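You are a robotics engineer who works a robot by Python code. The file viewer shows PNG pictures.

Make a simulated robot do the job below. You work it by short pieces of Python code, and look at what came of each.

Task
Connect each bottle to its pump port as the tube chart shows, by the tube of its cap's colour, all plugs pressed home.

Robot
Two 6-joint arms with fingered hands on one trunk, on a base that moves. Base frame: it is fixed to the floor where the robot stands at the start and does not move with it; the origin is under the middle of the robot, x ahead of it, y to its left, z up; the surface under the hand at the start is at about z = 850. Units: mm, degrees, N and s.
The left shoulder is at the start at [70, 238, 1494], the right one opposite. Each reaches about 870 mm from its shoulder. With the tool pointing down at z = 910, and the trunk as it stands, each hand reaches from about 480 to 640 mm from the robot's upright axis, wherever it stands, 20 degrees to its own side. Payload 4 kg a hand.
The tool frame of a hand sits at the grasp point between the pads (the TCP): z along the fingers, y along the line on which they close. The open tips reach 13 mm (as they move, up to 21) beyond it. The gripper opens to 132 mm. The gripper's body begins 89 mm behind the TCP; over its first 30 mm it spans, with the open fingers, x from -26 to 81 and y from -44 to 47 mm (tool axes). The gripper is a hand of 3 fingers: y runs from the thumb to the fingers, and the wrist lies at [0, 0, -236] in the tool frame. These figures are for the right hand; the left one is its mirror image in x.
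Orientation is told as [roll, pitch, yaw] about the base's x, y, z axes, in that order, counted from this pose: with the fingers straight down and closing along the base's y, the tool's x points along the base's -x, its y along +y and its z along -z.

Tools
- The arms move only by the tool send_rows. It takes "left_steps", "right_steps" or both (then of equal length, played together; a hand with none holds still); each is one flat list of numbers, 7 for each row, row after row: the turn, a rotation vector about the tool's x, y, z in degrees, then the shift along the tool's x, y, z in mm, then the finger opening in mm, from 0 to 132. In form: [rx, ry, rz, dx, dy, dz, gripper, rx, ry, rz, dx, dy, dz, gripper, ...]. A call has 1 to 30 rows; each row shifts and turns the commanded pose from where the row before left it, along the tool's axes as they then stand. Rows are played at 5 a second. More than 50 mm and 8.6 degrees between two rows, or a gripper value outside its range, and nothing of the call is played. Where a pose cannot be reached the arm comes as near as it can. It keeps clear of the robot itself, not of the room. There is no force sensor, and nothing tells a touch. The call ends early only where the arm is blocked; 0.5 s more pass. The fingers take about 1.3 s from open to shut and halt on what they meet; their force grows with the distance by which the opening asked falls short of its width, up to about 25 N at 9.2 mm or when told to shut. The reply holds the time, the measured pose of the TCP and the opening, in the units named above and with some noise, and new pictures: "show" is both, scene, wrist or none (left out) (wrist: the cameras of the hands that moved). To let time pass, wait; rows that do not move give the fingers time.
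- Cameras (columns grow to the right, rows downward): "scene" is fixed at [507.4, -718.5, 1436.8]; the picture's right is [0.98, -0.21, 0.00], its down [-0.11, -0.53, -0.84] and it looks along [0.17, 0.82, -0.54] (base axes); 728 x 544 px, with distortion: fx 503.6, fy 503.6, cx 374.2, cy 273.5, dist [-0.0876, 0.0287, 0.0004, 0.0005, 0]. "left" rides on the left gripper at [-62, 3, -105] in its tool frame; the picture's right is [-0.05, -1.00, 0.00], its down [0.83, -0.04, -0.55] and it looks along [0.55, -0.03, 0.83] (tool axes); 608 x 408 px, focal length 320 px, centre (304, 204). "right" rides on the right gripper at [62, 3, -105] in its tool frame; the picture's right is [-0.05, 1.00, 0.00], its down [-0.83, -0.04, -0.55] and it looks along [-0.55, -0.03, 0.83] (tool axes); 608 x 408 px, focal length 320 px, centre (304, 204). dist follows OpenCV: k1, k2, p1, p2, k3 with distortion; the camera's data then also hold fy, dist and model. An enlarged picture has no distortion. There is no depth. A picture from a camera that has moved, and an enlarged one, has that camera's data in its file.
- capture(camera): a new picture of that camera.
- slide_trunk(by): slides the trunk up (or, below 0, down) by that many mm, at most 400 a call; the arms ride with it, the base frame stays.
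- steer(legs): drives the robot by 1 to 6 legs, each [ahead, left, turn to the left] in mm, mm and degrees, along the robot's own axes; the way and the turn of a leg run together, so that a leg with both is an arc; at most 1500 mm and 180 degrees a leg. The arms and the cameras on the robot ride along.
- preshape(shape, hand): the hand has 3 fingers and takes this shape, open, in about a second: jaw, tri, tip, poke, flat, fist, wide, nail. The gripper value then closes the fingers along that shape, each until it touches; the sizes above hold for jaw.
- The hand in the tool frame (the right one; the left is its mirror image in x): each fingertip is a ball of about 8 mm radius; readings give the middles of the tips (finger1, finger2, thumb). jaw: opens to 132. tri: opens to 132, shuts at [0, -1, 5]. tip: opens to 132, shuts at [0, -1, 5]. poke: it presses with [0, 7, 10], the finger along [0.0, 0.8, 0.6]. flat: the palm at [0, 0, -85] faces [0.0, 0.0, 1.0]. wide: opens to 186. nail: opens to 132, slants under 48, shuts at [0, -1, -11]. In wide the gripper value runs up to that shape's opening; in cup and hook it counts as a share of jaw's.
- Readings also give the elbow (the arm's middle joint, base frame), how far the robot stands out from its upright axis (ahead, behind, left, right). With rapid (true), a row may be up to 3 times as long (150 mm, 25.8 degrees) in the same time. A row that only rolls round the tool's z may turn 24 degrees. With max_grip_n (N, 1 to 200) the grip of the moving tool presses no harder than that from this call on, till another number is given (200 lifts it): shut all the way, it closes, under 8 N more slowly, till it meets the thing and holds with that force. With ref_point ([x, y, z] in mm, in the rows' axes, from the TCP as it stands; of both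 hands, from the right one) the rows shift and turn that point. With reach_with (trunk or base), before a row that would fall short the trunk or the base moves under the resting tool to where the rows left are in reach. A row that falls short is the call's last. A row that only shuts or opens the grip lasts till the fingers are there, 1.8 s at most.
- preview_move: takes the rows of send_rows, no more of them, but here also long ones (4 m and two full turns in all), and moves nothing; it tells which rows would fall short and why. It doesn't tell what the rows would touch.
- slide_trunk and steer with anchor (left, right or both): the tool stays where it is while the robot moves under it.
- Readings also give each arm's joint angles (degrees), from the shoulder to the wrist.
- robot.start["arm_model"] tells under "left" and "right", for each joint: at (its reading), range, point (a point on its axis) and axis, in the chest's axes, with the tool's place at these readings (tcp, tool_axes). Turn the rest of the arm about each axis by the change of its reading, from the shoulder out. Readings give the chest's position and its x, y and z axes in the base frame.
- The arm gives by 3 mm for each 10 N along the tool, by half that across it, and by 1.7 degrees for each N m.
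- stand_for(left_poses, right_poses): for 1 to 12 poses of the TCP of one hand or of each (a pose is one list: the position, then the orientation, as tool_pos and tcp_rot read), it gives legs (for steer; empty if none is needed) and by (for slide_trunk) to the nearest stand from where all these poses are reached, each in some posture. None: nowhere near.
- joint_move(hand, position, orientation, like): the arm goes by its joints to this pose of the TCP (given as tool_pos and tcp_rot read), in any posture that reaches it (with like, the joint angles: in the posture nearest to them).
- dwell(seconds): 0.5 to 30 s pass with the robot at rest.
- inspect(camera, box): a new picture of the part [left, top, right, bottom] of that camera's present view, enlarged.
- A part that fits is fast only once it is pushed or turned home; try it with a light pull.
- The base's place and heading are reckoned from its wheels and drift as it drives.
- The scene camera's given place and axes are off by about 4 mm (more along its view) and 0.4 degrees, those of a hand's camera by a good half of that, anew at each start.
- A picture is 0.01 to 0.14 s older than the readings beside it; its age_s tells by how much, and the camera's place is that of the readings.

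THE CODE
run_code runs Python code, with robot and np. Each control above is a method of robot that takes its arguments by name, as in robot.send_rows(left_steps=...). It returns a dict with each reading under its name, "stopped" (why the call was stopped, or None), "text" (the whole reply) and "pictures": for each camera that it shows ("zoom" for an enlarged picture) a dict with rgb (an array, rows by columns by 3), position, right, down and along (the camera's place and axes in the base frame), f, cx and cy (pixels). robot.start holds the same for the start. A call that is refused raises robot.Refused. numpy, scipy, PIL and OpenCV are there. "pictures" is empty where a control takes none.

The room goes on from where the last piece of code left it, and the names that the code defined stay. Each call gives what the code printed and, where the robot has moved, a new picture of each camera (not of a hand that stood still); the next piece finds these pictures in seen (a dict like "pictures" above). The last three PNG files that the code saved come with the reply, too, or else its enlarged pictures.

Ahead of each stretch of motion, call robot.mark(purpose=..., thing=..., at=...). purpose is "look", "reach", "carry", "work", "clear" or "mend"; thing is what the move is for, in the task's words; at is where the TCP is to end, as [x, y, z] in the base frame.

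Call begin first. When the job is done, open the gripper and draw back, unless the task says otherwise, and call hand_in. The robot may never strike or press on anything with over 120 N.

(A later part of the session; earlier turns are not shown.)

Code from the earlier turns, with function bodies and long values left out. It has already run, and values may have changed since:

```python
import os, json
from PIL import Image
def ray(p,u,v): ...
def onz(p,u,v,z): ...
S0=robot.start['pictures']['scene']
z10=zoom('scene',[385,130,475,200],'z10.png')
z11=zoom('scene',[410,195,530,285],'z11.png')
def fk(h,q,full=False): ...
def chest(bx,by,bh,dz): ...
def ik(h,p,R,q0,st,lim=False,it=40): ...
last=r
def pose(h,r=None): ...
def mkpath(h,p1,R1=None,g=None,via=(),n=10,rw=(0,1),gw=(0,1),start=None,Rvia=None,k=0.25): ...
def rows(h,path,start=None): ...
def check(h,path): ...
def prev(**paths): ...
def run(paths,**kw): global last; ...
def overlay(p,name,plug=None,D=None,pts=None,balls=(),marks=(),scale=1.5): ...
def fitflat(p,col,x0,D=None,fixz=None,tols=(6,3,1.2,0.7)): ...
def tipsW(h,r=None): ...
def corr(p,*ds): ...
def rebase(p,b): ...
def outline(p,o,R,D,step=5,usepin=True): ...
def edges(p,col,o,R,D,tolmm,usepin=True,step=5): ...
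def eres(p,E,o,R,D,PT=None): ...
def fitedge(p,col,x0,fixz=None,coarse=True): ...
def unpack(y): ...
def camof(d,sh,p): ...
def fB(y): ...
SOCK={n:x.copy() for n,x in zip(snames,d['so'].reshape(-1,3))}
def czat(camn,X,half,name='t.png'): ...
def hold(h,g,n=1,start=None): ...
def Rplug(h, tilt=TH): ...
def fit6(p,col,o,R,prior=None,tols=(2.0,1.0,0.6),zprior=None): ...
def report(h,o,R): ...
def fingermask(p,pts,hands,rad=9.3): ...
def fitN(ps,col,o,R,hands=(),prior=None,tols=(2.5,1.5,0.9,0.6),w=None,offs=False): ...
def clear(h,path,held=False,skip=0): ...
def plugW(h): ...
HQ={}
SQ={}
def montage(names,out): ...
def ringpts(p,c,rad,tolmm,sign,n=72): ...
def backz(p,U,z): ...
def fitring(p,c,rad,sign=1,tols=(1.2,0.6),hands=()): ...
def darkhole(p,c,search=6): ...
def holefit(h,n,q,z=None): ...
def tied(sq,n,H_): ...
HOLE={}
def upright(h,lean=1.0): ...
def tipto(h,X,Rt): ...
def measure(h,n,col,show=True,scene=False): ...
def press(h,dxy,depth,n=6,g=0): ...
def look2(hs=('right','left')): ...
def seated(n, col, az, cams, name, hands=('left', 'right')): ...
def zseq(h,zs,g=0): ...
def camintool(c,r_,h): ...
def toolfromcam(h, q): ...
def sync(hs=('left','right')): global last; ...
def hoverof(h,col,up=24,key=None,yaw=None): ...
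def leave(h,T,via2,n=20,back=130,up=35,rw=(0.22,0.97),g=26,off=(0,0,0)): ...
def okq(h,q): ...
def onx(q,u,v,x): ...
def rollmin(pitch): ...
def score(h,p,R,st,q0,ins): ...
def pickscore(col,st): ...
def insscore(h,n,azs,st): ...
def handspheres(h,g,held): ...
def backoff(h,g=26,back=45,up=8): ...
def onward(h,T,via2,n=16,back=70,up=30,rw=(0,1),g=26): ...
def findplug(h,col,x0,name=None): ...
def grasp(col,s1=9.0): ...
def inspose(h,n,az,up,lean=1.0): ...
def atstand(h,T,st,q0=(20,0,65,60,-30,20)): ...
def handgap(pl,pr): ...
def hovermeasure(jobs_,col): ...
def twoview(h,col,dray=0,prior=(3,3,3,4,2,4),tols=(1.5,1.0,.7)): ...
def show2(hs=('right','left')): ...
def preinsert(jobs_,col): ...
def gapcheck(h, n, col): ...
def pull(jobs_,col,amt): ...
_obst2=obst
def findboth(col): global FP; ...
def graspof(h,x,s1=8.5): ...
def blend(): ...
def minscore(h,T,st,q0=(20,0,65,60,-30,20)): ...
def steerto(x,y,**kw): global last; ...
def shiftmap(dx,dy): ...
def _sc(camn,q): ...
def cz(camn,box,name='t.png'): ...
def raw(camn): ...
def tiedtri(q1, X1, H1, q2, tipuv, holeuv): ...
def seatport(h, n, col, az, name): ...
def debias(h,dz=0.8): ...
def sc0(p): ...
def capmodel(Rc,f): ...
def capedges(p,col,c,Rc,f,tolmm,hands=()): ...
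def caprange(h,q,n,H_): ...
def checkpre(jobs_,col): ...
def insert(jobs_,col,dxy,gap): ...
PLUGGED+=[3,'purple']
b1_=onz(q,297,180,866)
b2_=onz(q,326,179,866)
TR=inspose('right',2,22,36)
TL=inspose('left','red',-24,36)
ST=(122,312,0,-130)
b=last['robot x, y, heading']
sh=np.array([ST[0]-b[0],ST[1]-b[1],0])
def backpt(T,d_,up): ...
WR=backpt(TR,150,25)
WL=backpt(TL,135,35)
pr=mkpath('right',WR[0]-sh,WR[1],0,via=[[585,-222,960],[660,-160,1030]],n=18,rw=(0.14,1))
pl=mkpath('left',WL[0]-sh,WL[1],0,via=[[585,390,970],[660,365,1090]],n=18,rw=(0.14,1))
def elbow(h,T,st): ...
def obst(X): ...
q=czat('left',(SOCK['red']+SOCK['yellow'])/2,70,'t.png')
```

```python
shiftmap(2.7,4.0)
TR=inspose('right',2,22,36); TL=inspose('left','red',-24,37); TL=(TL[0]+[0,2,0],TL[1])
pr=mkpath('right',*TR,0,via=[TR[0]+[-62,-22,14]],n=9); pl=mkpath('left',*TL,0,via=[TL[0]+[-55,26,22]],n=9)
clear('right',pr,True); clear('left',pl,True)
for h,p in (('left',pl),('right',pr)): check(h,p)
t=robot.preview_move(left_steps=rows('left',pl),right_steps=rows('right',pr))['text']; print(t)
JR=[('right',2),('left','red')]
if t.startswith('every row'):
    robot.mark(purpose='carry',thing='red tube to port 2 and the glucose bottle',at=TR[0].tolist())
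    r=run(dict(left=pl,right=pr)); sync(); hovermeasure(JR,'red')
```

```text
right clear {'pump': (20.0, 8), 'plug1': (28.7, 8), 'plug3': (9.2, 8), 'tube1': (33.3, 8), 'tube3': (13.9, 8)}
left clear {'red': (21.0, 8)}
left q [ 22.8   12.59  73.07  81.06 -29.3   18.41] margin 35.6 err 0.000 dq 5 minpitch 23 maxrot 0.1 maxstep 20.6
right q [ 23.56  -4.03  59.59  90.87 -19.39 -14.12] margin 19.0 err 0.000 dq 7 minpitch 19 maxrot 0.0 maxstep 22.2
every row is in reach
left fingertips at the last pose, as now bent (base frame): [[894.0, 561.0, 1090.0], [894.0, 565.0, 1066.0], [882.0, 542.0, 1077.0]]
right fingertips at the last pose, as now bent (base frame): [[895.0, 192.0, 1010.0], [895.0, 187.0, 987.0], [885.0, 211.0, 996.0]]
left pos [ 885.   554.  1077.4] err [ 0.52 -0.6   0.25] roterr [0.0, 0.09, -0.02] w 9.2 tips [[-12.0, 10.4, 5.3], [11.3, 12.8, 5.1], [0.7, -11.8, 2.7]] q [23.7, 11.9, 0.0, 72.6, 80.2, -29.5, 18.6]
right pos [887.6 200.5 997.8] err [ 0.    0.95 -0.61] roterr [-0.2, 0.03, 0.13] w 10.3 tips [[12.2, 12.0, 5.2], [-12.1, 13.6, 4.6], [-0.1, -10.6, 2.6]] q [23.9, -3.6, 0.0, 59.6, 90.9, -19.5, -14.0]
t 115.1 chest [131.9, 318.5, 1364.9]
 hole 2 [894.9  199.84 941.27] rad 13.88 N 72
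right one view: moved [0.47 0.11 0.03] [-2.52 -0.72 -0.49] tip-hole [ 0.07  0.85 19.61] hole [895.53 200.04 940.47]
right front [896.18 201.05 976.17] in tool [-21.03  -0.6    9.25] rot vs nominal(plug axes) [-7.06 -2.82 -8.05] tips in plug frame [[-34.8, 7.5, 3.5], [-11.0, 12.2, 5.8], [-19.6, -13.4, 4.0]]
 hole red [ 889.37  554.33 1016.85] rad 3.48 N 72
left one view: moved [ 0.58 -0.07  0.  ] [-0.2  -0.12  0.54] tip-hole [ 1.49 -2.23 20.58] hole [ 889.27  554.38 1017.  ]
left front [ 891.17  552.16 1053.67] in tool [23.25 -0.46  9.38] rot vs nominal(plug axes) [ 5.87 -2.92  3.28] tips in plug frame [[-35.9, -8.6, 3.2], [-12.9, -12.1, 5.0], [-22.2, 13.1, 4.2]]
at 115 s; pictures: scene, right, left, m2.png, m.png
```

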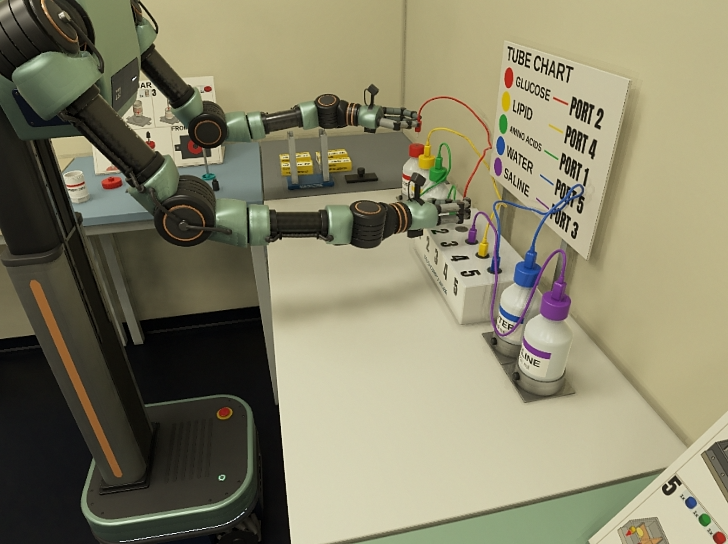

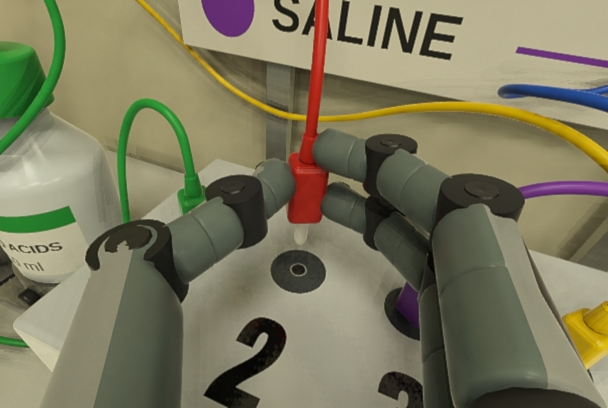

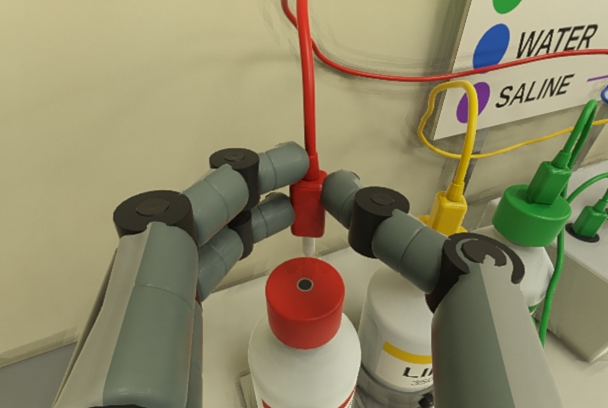

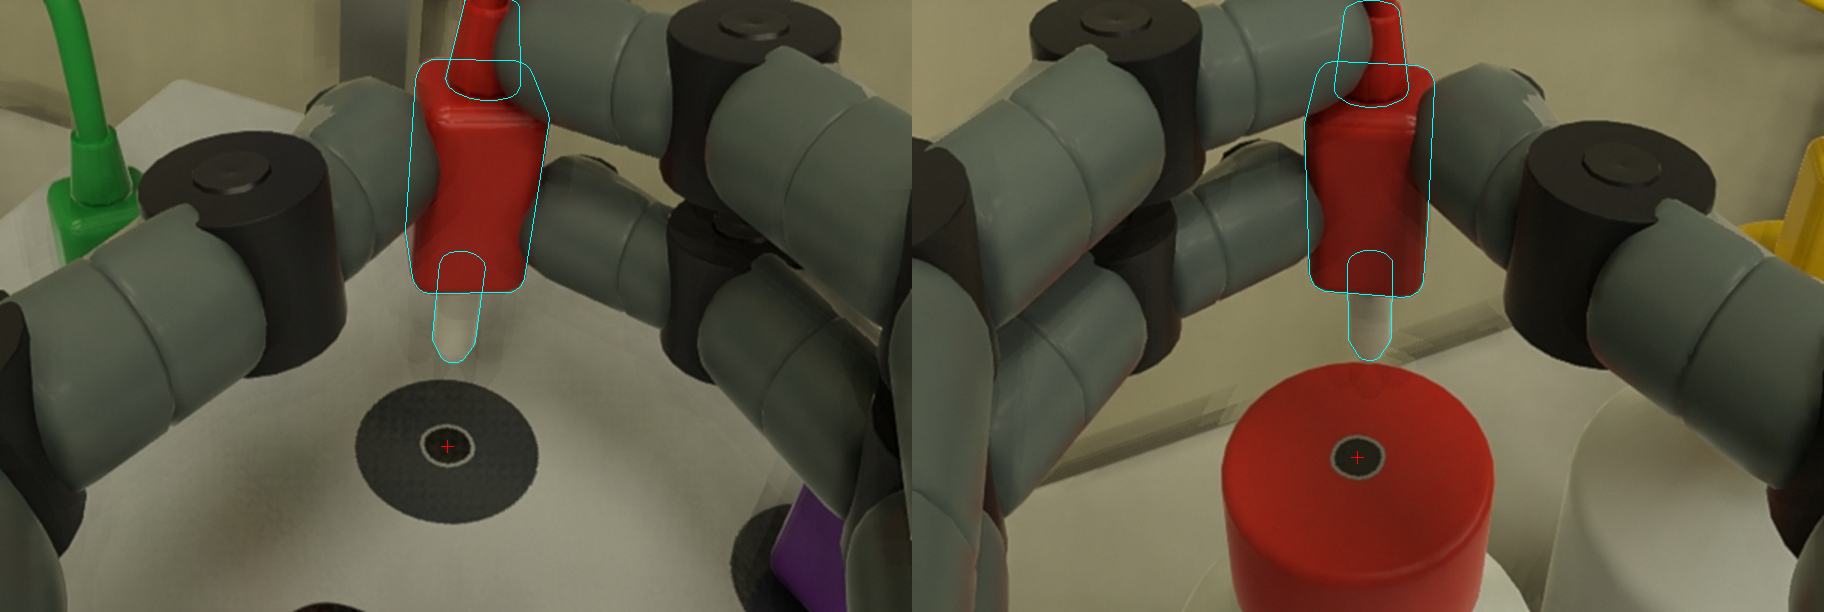

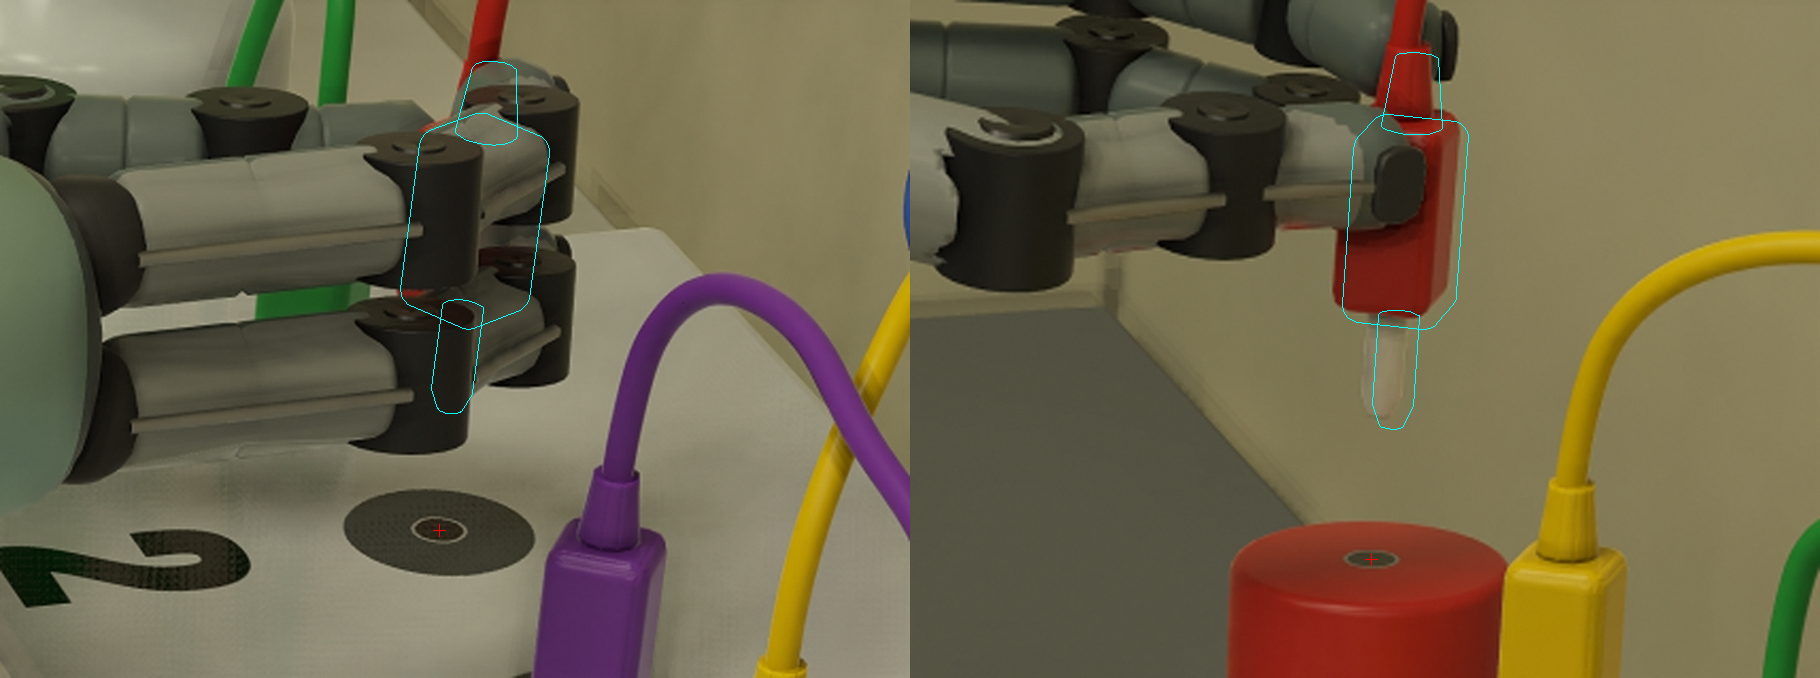

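```python
HOLE['left']=caprange('left',HQ['left'],'red',HOLE['left'])
o,R=plugW('left'); sq=dict(czat('scene',o+R[:,0]*6,50)); sq['position']=sq['position']+HOLE['left']-SOCK['red']; SQ['left']=sq
twoview('left','red',-1.5); debias('right',0.6)
preinsert(JR,'red')
```

```text
cap range +0.92 N 104 res 0.25
left front [ 890.26  552.64 1054.51] in tool [22.49 -0.35  8.3 ] rot vs nominal(plug axes) [ 6.55 -3.71  3.28] tips in plug frame [[-35.1, -8.6, 2.7], [-12.0, -12.1, 4.2], [-21.3, 13.1, 3.3]]
 rms 0.12 68 124 tip-hole [-0.13 -1.4  22.15] axis [ -2.16   0.37 -57.26]
right clear {'pump': (1.9, 0), 'plug1': (27.2, 0), 'plug3': (7.2, 0), 'tube3': (15.3, 0)}
right tilt 3.9 roll 7.8
left clear {'red': (2.8, 0), 'magazine': (25.8, 0)}
left tilt 3.3 roll 3.1
right pos [884.9 198.8 979.1] err [-3.27 -0.75 -1.57] roterr [0.06, 0.11, -0.31] w 10.3 tips [[12.2, 12.0, 5.2], [-12.1, 13.6, 4.6], [-0.1, -10.6, 2.6]] q [24.7, -3.4, 0.0, 54.5, 105.6, -20.1, -29.2]
left pos [ 884.5  554.7 1057.4] err [ 1.14 -1.35 -0.88] roterr [0.3, -0.22, -0.16] w 9.2 tips [[-12.0, 10.4, 5.3], [11.3, 12.8, 5.1], [0.7, -11.8, 2.7]] q [23.6, 11.5, 0.0, 68.7, 89.4, -28.7, 7.5]
t 116.4 chest [131.8, 318.4, 1364.9]
right hole [895.63 200.03 940.64] shift [ 0.1  -0.01  0.17] tip-hole [-0.88 -0.68  2.25]
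 cap range +0.04 N 118 res 0.19
left hole [ 889.24  554.59 1016.24] shift [-0.55  0.45 -0.03] tip-hole [ 0.08 -0.49  3.77]
at 116 s; pictures: scene, right, left, m2.png, m.png
```

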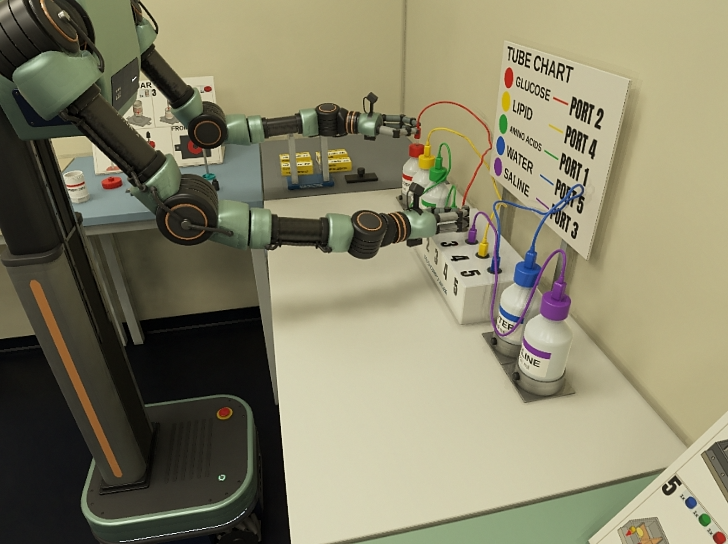

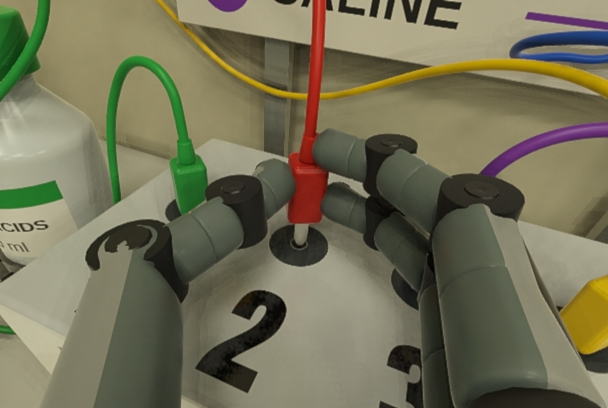

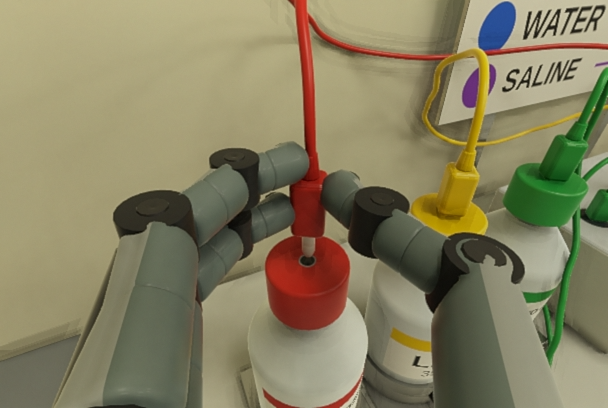

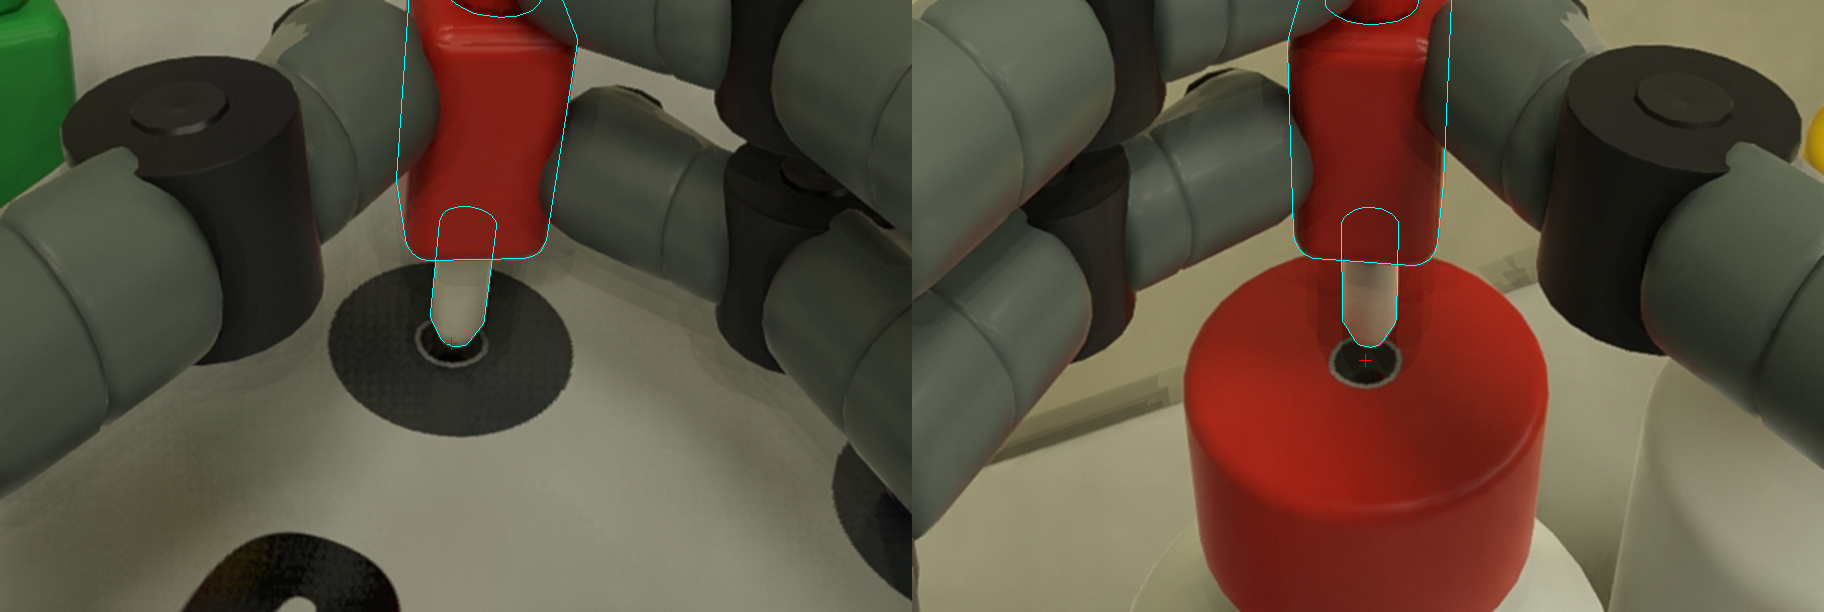

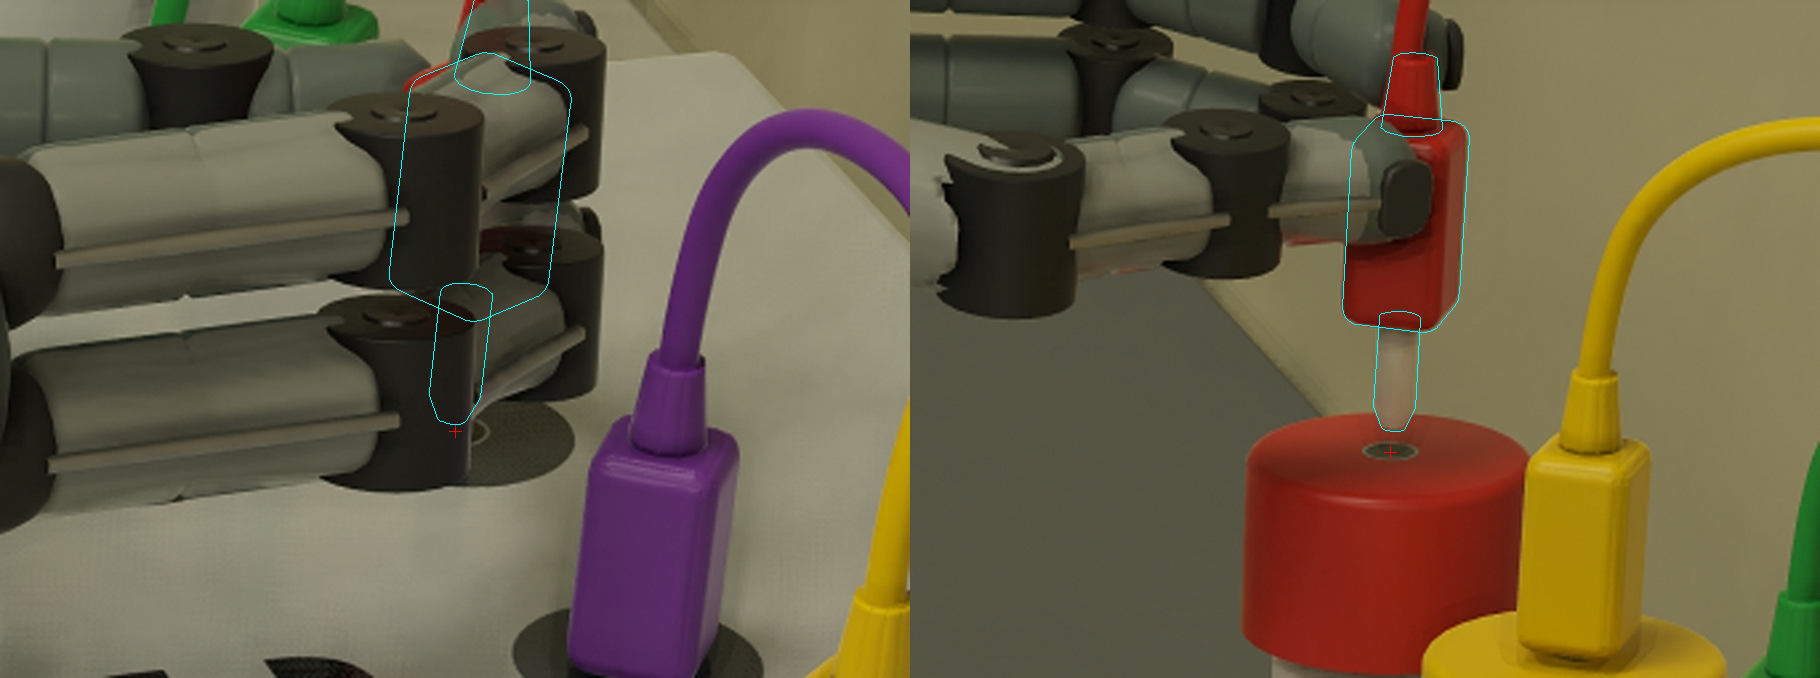

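```python
sq=czat('scene',SOCK['yellow']+[0,0,12],30,'a.png')
seated('yellow','yellow',-32,[sq],'b.png',hands=())
czat('left',SOCK['yellow']+[0,2,10],22,'c.png')
```

```text
yellow front above socket [ 0.06 -0.03  1.06] rms 0.07 126
at 116 s; pictures: a.png, b.png, c.png
```

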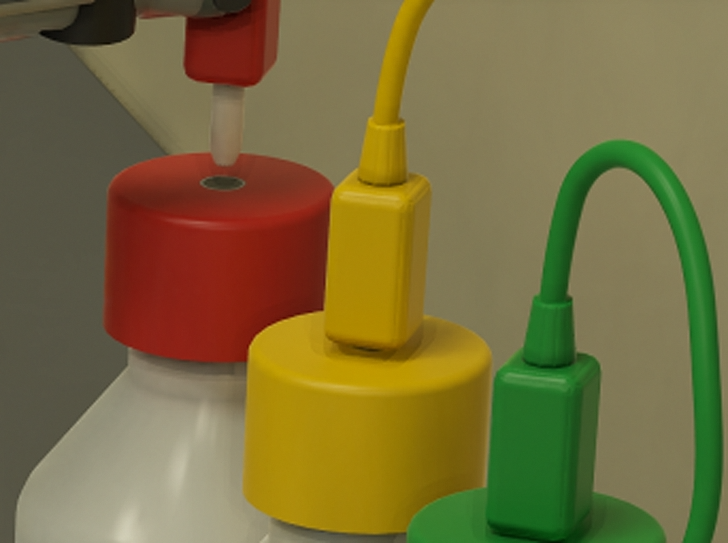

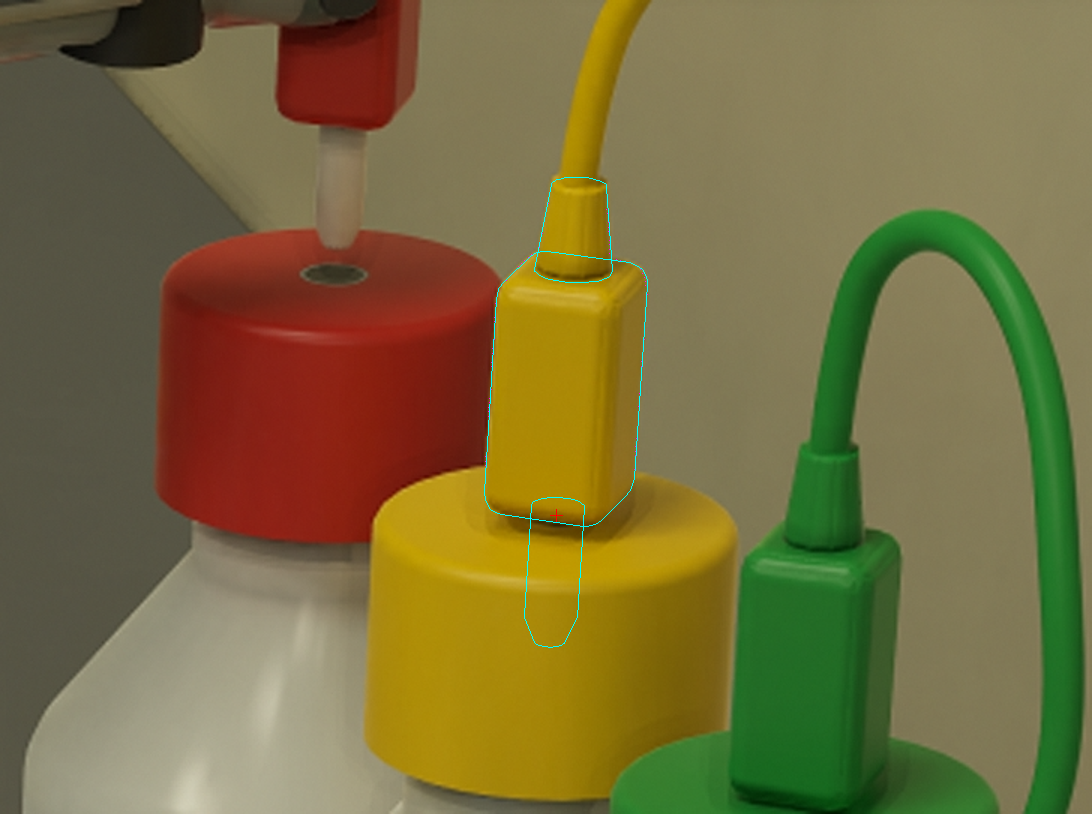

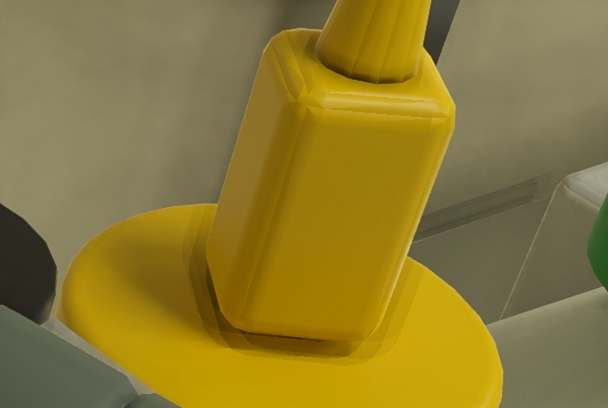

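```python
for n,p in [('yellow',z10),('green',z10),(1,z11),(4,z11),(5,z11)]:
    c=fitring(sc0(p),SOCK[n],3.5,1,(.8,.4))[0]; print(n,c-SOCK[n]); SOCK[n]=c
def seat2(n,col,az,name=None,hands=()):
    sq=czat('scene',SOCK[n]+[0,0,14],30); best=None
    for a in (az-6,az,az+6):
        hd=np.array([np.cos(np.radians(a)),np.sin(np.radians(a)),0]); Rp=np.c_[[0,0,-1.],np.cross(hd,[0,0,1.]),-hd]
        o,R,E,rms=fitN([sq],col,SOCK[n]+[0,0,0.6],Rp,hands,tols=(1.6,1.0,.7),prior=[6,.1,.1,10,1,1])
        if best is None or rms<best[3]: best=(o,R,E,rms)
    o,R,E,rms=best; print(n,col,'height %.2f'%(o-SOCK[n])[2],'rms %.2f N %d'%(rms,len(E[0])),'az %.0f'%np.degrees(np.arctan2(-R[1,2],-R[0,2])))
    if name: overlay(sq,name,(o,R),marks=[SOCK[n]],scale=1); Image.open(name).crop((190,60,540,480)).save(name)
    os.remove('t.png'); return o,R
ALL=[('yellow','yellow',-32),('green','green',-35),('blue','blue',37),('purple','purple',30),(3,'purple',-33),(4,'yellow',39),(5,'blue',-28)]
for i,(n,c,a) in enumerate(ALL): seat2(n,c,a,f's{i}.png')
montage([f's{i}.png' for i in range(4)],'m.png'); montage([f's{i}.png' for i in range(4,7)],'m2.png')
for i in range(7): os.remove(f's{i}.png')
```

```text
yellow [-0.07 -0.24  0.  ]
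green [ 0.08 -0.15  0.  ]
1 [-0.02 -0.11  0.  ]
4 [ 0.12 -0.07  0.  ]
5 [0.2  0.04 0.  ]
yellow yellow height 1.15 rms 0.08 N 126 az -35
green green height -0.27 rms 0.06 N 124 az -36
blue blue height 0.41 rms 0.08 N 156 az 38
purple purple height 0.11 rms 0.10 N 149 az 27
3 purple height 0.05 rms 0.12 N 183 az -36
4 yellow height 0.30 rms 0.09 N 196 az 42
5 blue height 0.07 rms 0.17 N 199 az -30
at 116 s; pictures: m.png, m2.png
```

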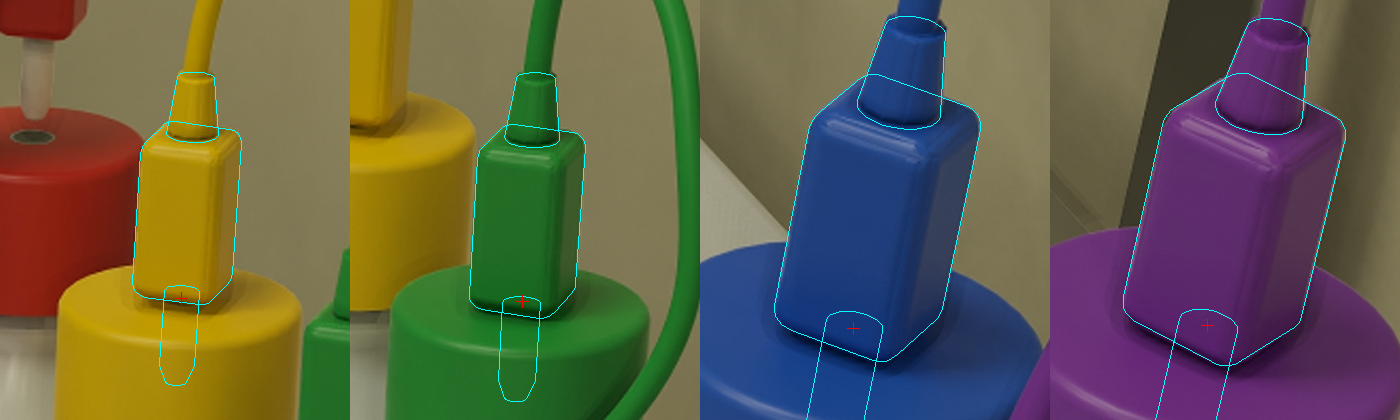

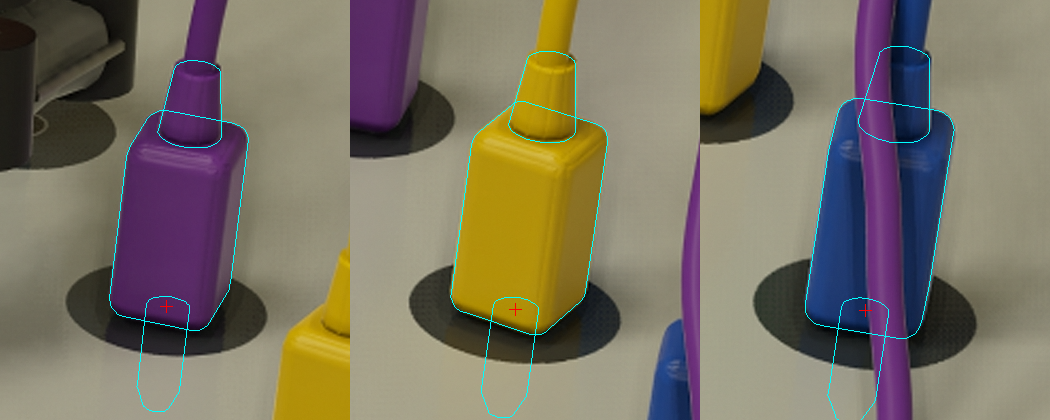

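```python
insert(JR,'red',dict(right=(1.3,0.8),left=(0,0.5)),dict(right=2.8,left=3.8))
```

```text
right pos [885.9 199.2 972.4] err [-2.88 -0.49  3.1 ] roterr [-0.06, -0.24, 0.02] w 10.0 tips [[12.2, 12.0, 5.2], [-12.1, 13.6, 4.6], [-0.1, -10.6, 2.6]] q [26.0, -3.4, 0.0, 50.5, 113.0, -21.0, -36.9]
left pos [ 883.9  555.3 1049.4] err [ 1.21 -1.06  2.21] roterr [0.05, -0.2, -0.08] w 9.4 tips [[-12.0, 8.4, 3.7], [11.3, 12.8, 5.1], [0.7, -11.8, 2.7]] q [23.7, 11.3, 0.0, 66.5, 93.2, -28.7, 3.0]
t 117.5 chest [130.2, 319.3, 1365.4]
entered {'right': np.float64(8.1), 'left': np.float64(5.1)}
right pos [886.  200.6 960.5] err [-2.32  1.82 10.26] roterr [-0.02, -1.04, -0.03] w 9.9 tips [[12.2, 12.0, 5.2], [-12.1, 13.6, 4.6], [-0.1, -10.6, 2.6]] q [28.5, -3.2, 0.0, 43.5, 124.0, -23.8, -48.7]
left pos [ 882.3  556.3 1038.3] err [-1.07 -0.18  7.22] roterr [-0.1, -0.63, 0.03] w 9.4 tips [[-12.5, 10.2, 3.4], [11.3, 12.8, 5.1], [0.7, -11.8, 2.7]] q [24.8, 10.9, 0.0, 62.0, 99.9, -29.1, -4.9]
t 119.0 chest [126.2, 318.3, 1364.7]
depth {'right': np.float64(17.6), 'left': np.float64(16.4)}
right slip in hand [-0.67 -0.22  0.  ] front z - hole z -1.2
left slip in hand [-0.42  0.04 -0.  ] front z - hole z 0.2
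at 119 s; pictures: scene, right, left, m2.png, m.png
```

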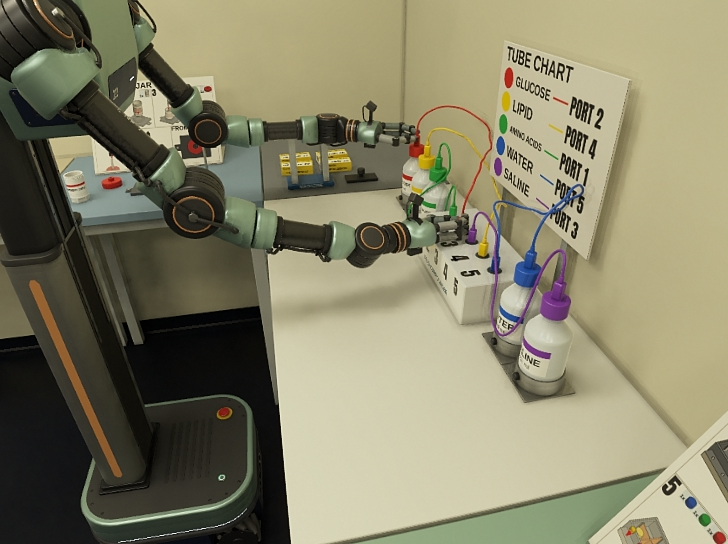

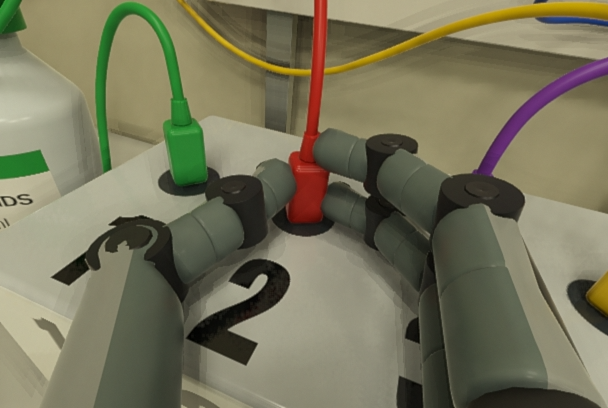

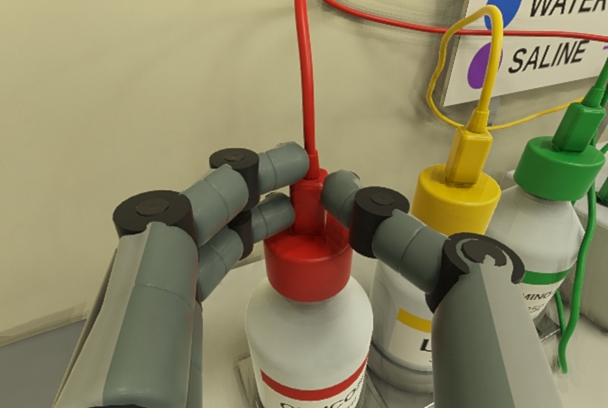

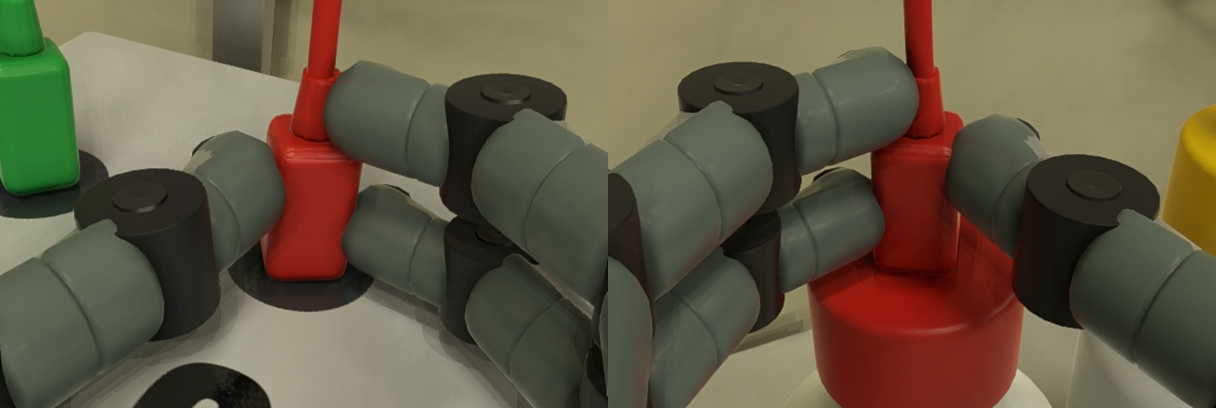

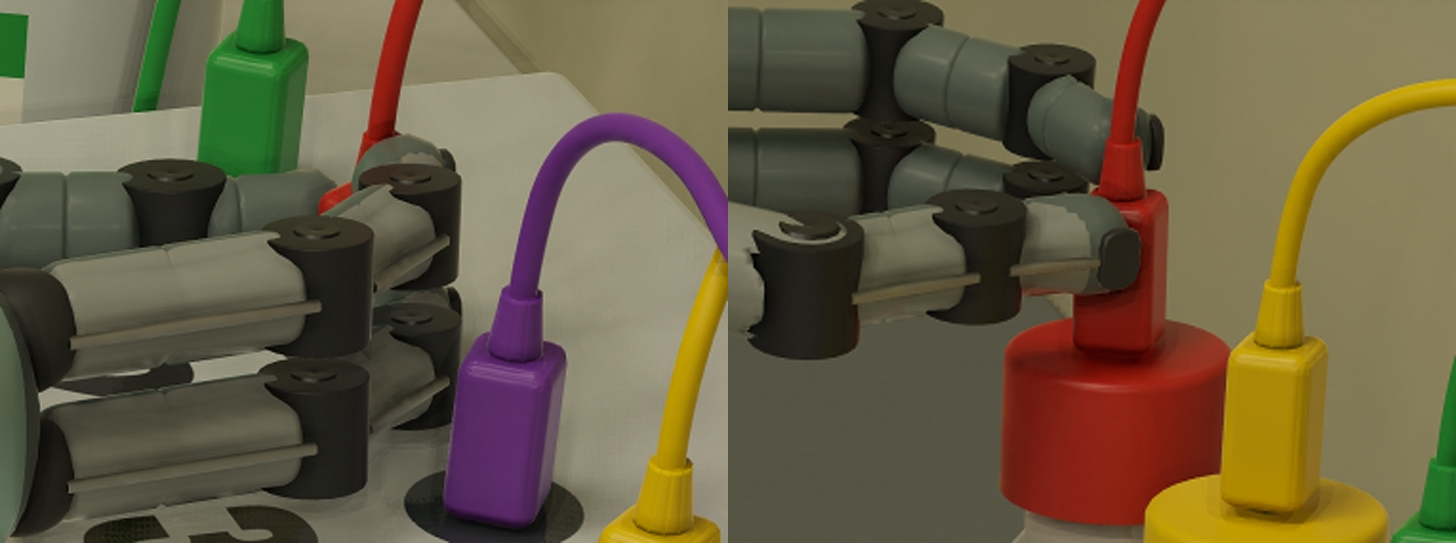

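```python
seat2('red','red',-30,hands=('left',))
pull(JR,'red',dict(right=13.5,left=12.5))
seat2('red','red',-30,'a.png',hands=('left',))
```

```text
red red height -0.20 rms 0.14 N 61 az -30
right pos [888.2 199.1 962. ] err [ -0.69  -0.4  -11.18] roterr [-0.33, 1.25, -0.04] w 9.9 tips [[12.2, 12.0, 5.2], [-12.1, 13.6, 4.6], [-0.1, -10.6, 2.6]] q [26.5, -3.3, 0.0, 48.3, 116.2, -21.7, -40.5]
left pos [ 883.9  556.3 1038.8] err [  1.34   0.69 -12.5 ] roterr [0.23, 0.93, -0.0] w 9.4 tips [[-11.8, 9.0, 4.1], [11.3, 12.8, 5.1], [0.7, -11.8, 2.7]] q [23.9, 11.2, 0.0, 64.8, 95.6, -28.9, 0.3]
t 120.0 chest [132.4, 318.3, 1363.8]
rose {'right': np.float64(0.7), 'left': np.float64(0.7)}
right slip in hand [-0.13 -0.28  0.01] front z - hole z -1.2
left slip in hand [-0.19 -0.23 -0.  ] front z - hole z 0.6
red red height -0.12 rms 0.10 N 62 az -31
at 120 s; pictures: scene, right, left, m2.png, m.png, a.png
```

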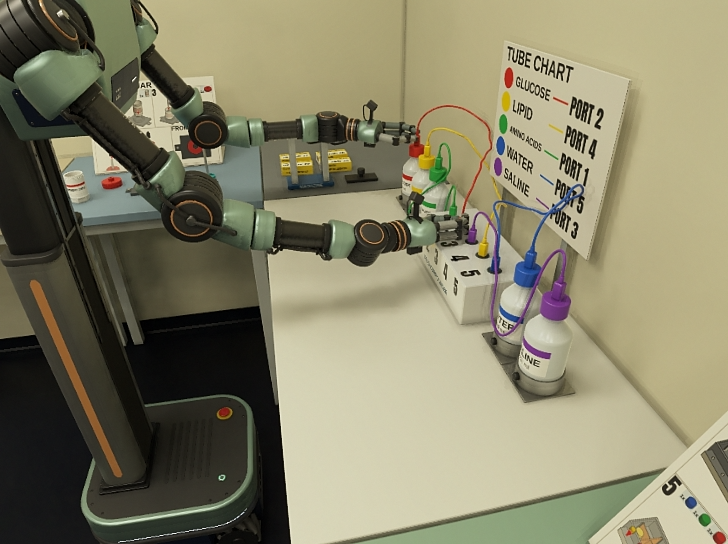

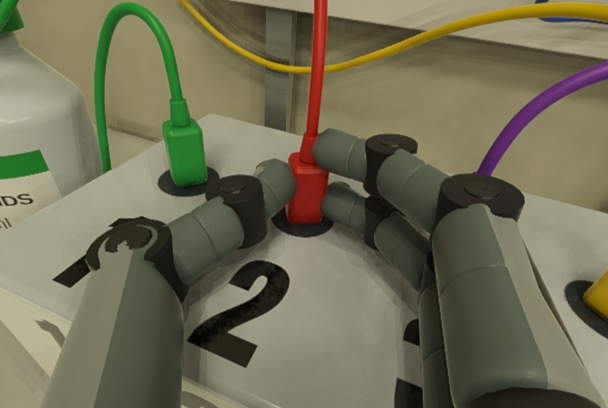

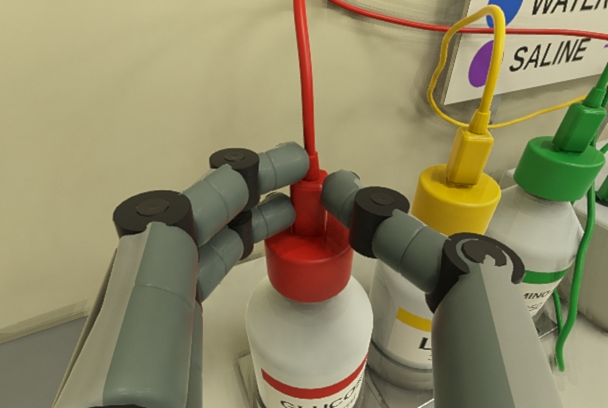

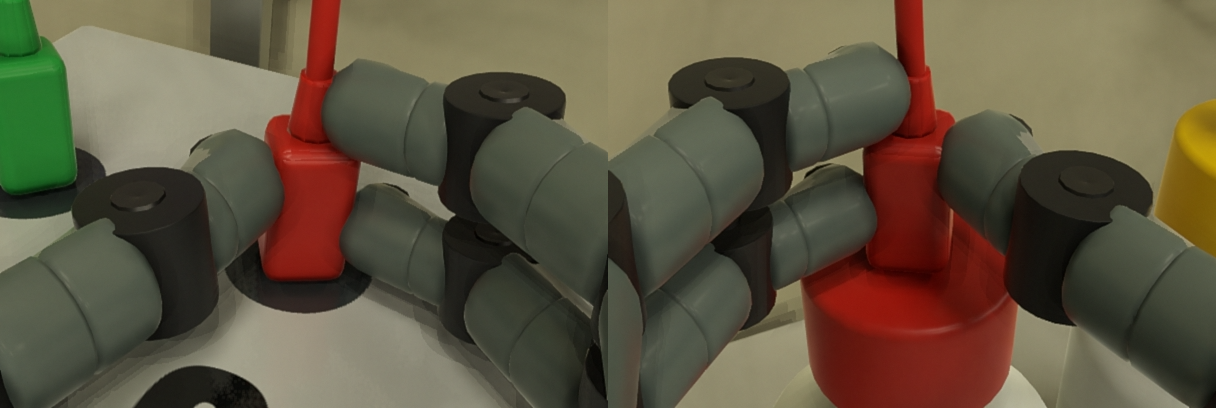

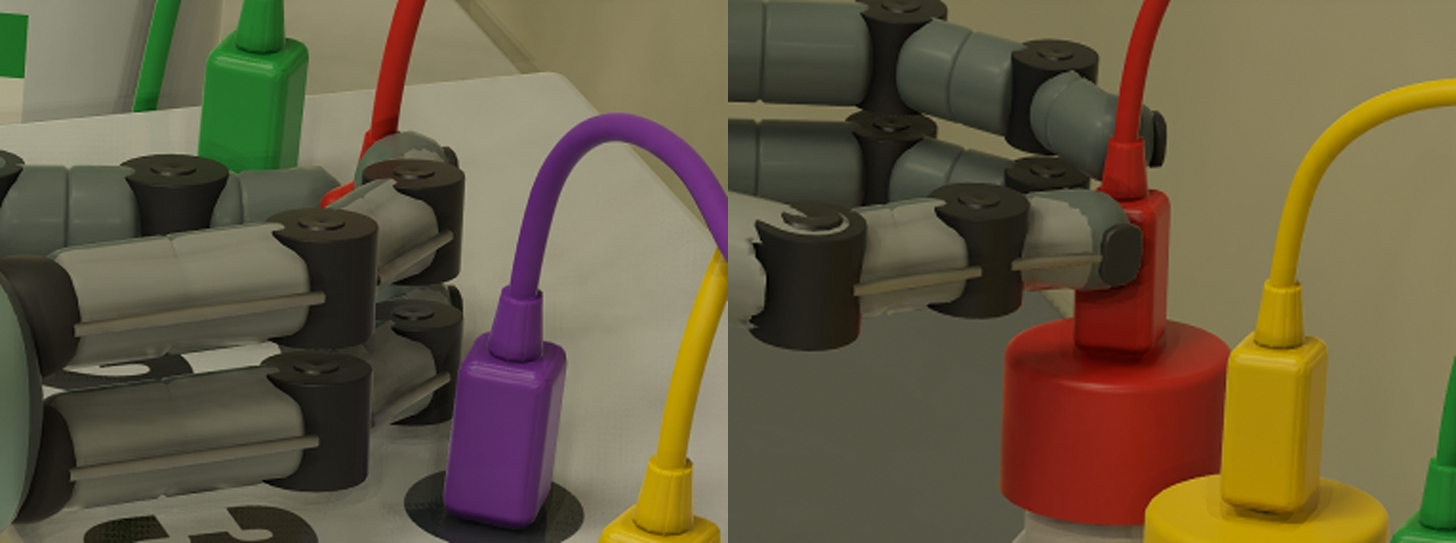

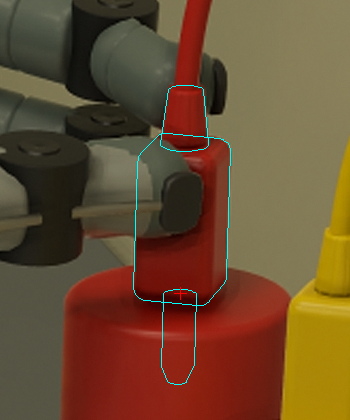

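```python
def release(h,g,back,up,n,relax=2.0,via=None):
    p,R=pose(h); hd=R[:,2].copy(); hd[2]=0; hd/=np.linalg.norm(hd); p1=p-[0,0,relax]
    return [(p1,R,0),(p1,R,g)]+mkpath(h,p-hd*back+[0,0,up],R,g,via=[p-hd*min(back*0.6,60)],n=n,start=(p1,R,g))
pr=release('right',20,120,55,6); pl=release('left',26,45,6,6)
clear('right',pr,skip=2); clear('left',pl,skip=2)
t=robot.preview_move(left_steps=rows('left',pl),right_steps=rows('right',pr))['text']; print(t[:200])
if t.startswith('every row'):
    robot.mark(purpose='clear',thing='red plugs',at=pr[-1][0].tolist())
    r=run(dict(left=pl,right=pr)); sync(); PLUGGED+=[2,'red']
    for i,(n,c,a) in enumerate([('red','red',-30),('yellow','yellow',-35),(1,'green',47),(2,'red',29)]): seat2(n,c,a,f's{i}.png')
    montage([f's{i}.png' for i in range(4)],'m.png')
    for i in range(4): os.remove(f's{i}.png')
```

```text
right clear {'pump': (-0.3, 2), 'plug1': (28.7, 2), 'plug3': (7.4, 2), 'tube3': (16.0, 2)}
left clear {'red': (3.3, 2), 'magazine': (10.8, 7)}
every row is in reach
left fingertips at the last pose, as now bent (base frame): [[851.0, 580.0, 1058.0], [852.0, 585.0, 1035.0], [841.0, 562.0, 1045.0]]
right fingertips at the last pose, as now ben
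left pos [ 842.3  573.7 1046.5] err [ 0.03 -1.7   0.98] roterr [0.29, -0.0, 0.13] w 27.1 tips [[-12.1, 21.7, 5.2], [11.8, 20.2, 5.2], [-0.1, -21.8, 3.4]] q [15.6, 15.4, 0.0, 76.7, 93.0, -28.1, 8.3]
right pos [ 775.   154.5 1017.4] err [-1.88 -1.25  1.98] roterr [-0.02, -0.01, -0.07] w 21.2 tips [[12.3, 18.6, 4.7], [-11.9, 18.7, 5.1], [0.3, -18.9, 3.7]] q [1.4, 2.1, 0.0, 92.2, 72.6, -22.3, 11.4]
t 122.6 chest [131.0, 318.3, 1364.2]
red red height -0.07 rms 0.06 N 117 az -31
yellow yellow height 1.16 rms 0.07 N 126 az -35
1 green height 0.33 rms 0.10 N 171 az 50
2 red height 0.02 rms 0.11 N 178 az 31
at 123 s; pictures: scene, right, left, m.png
```

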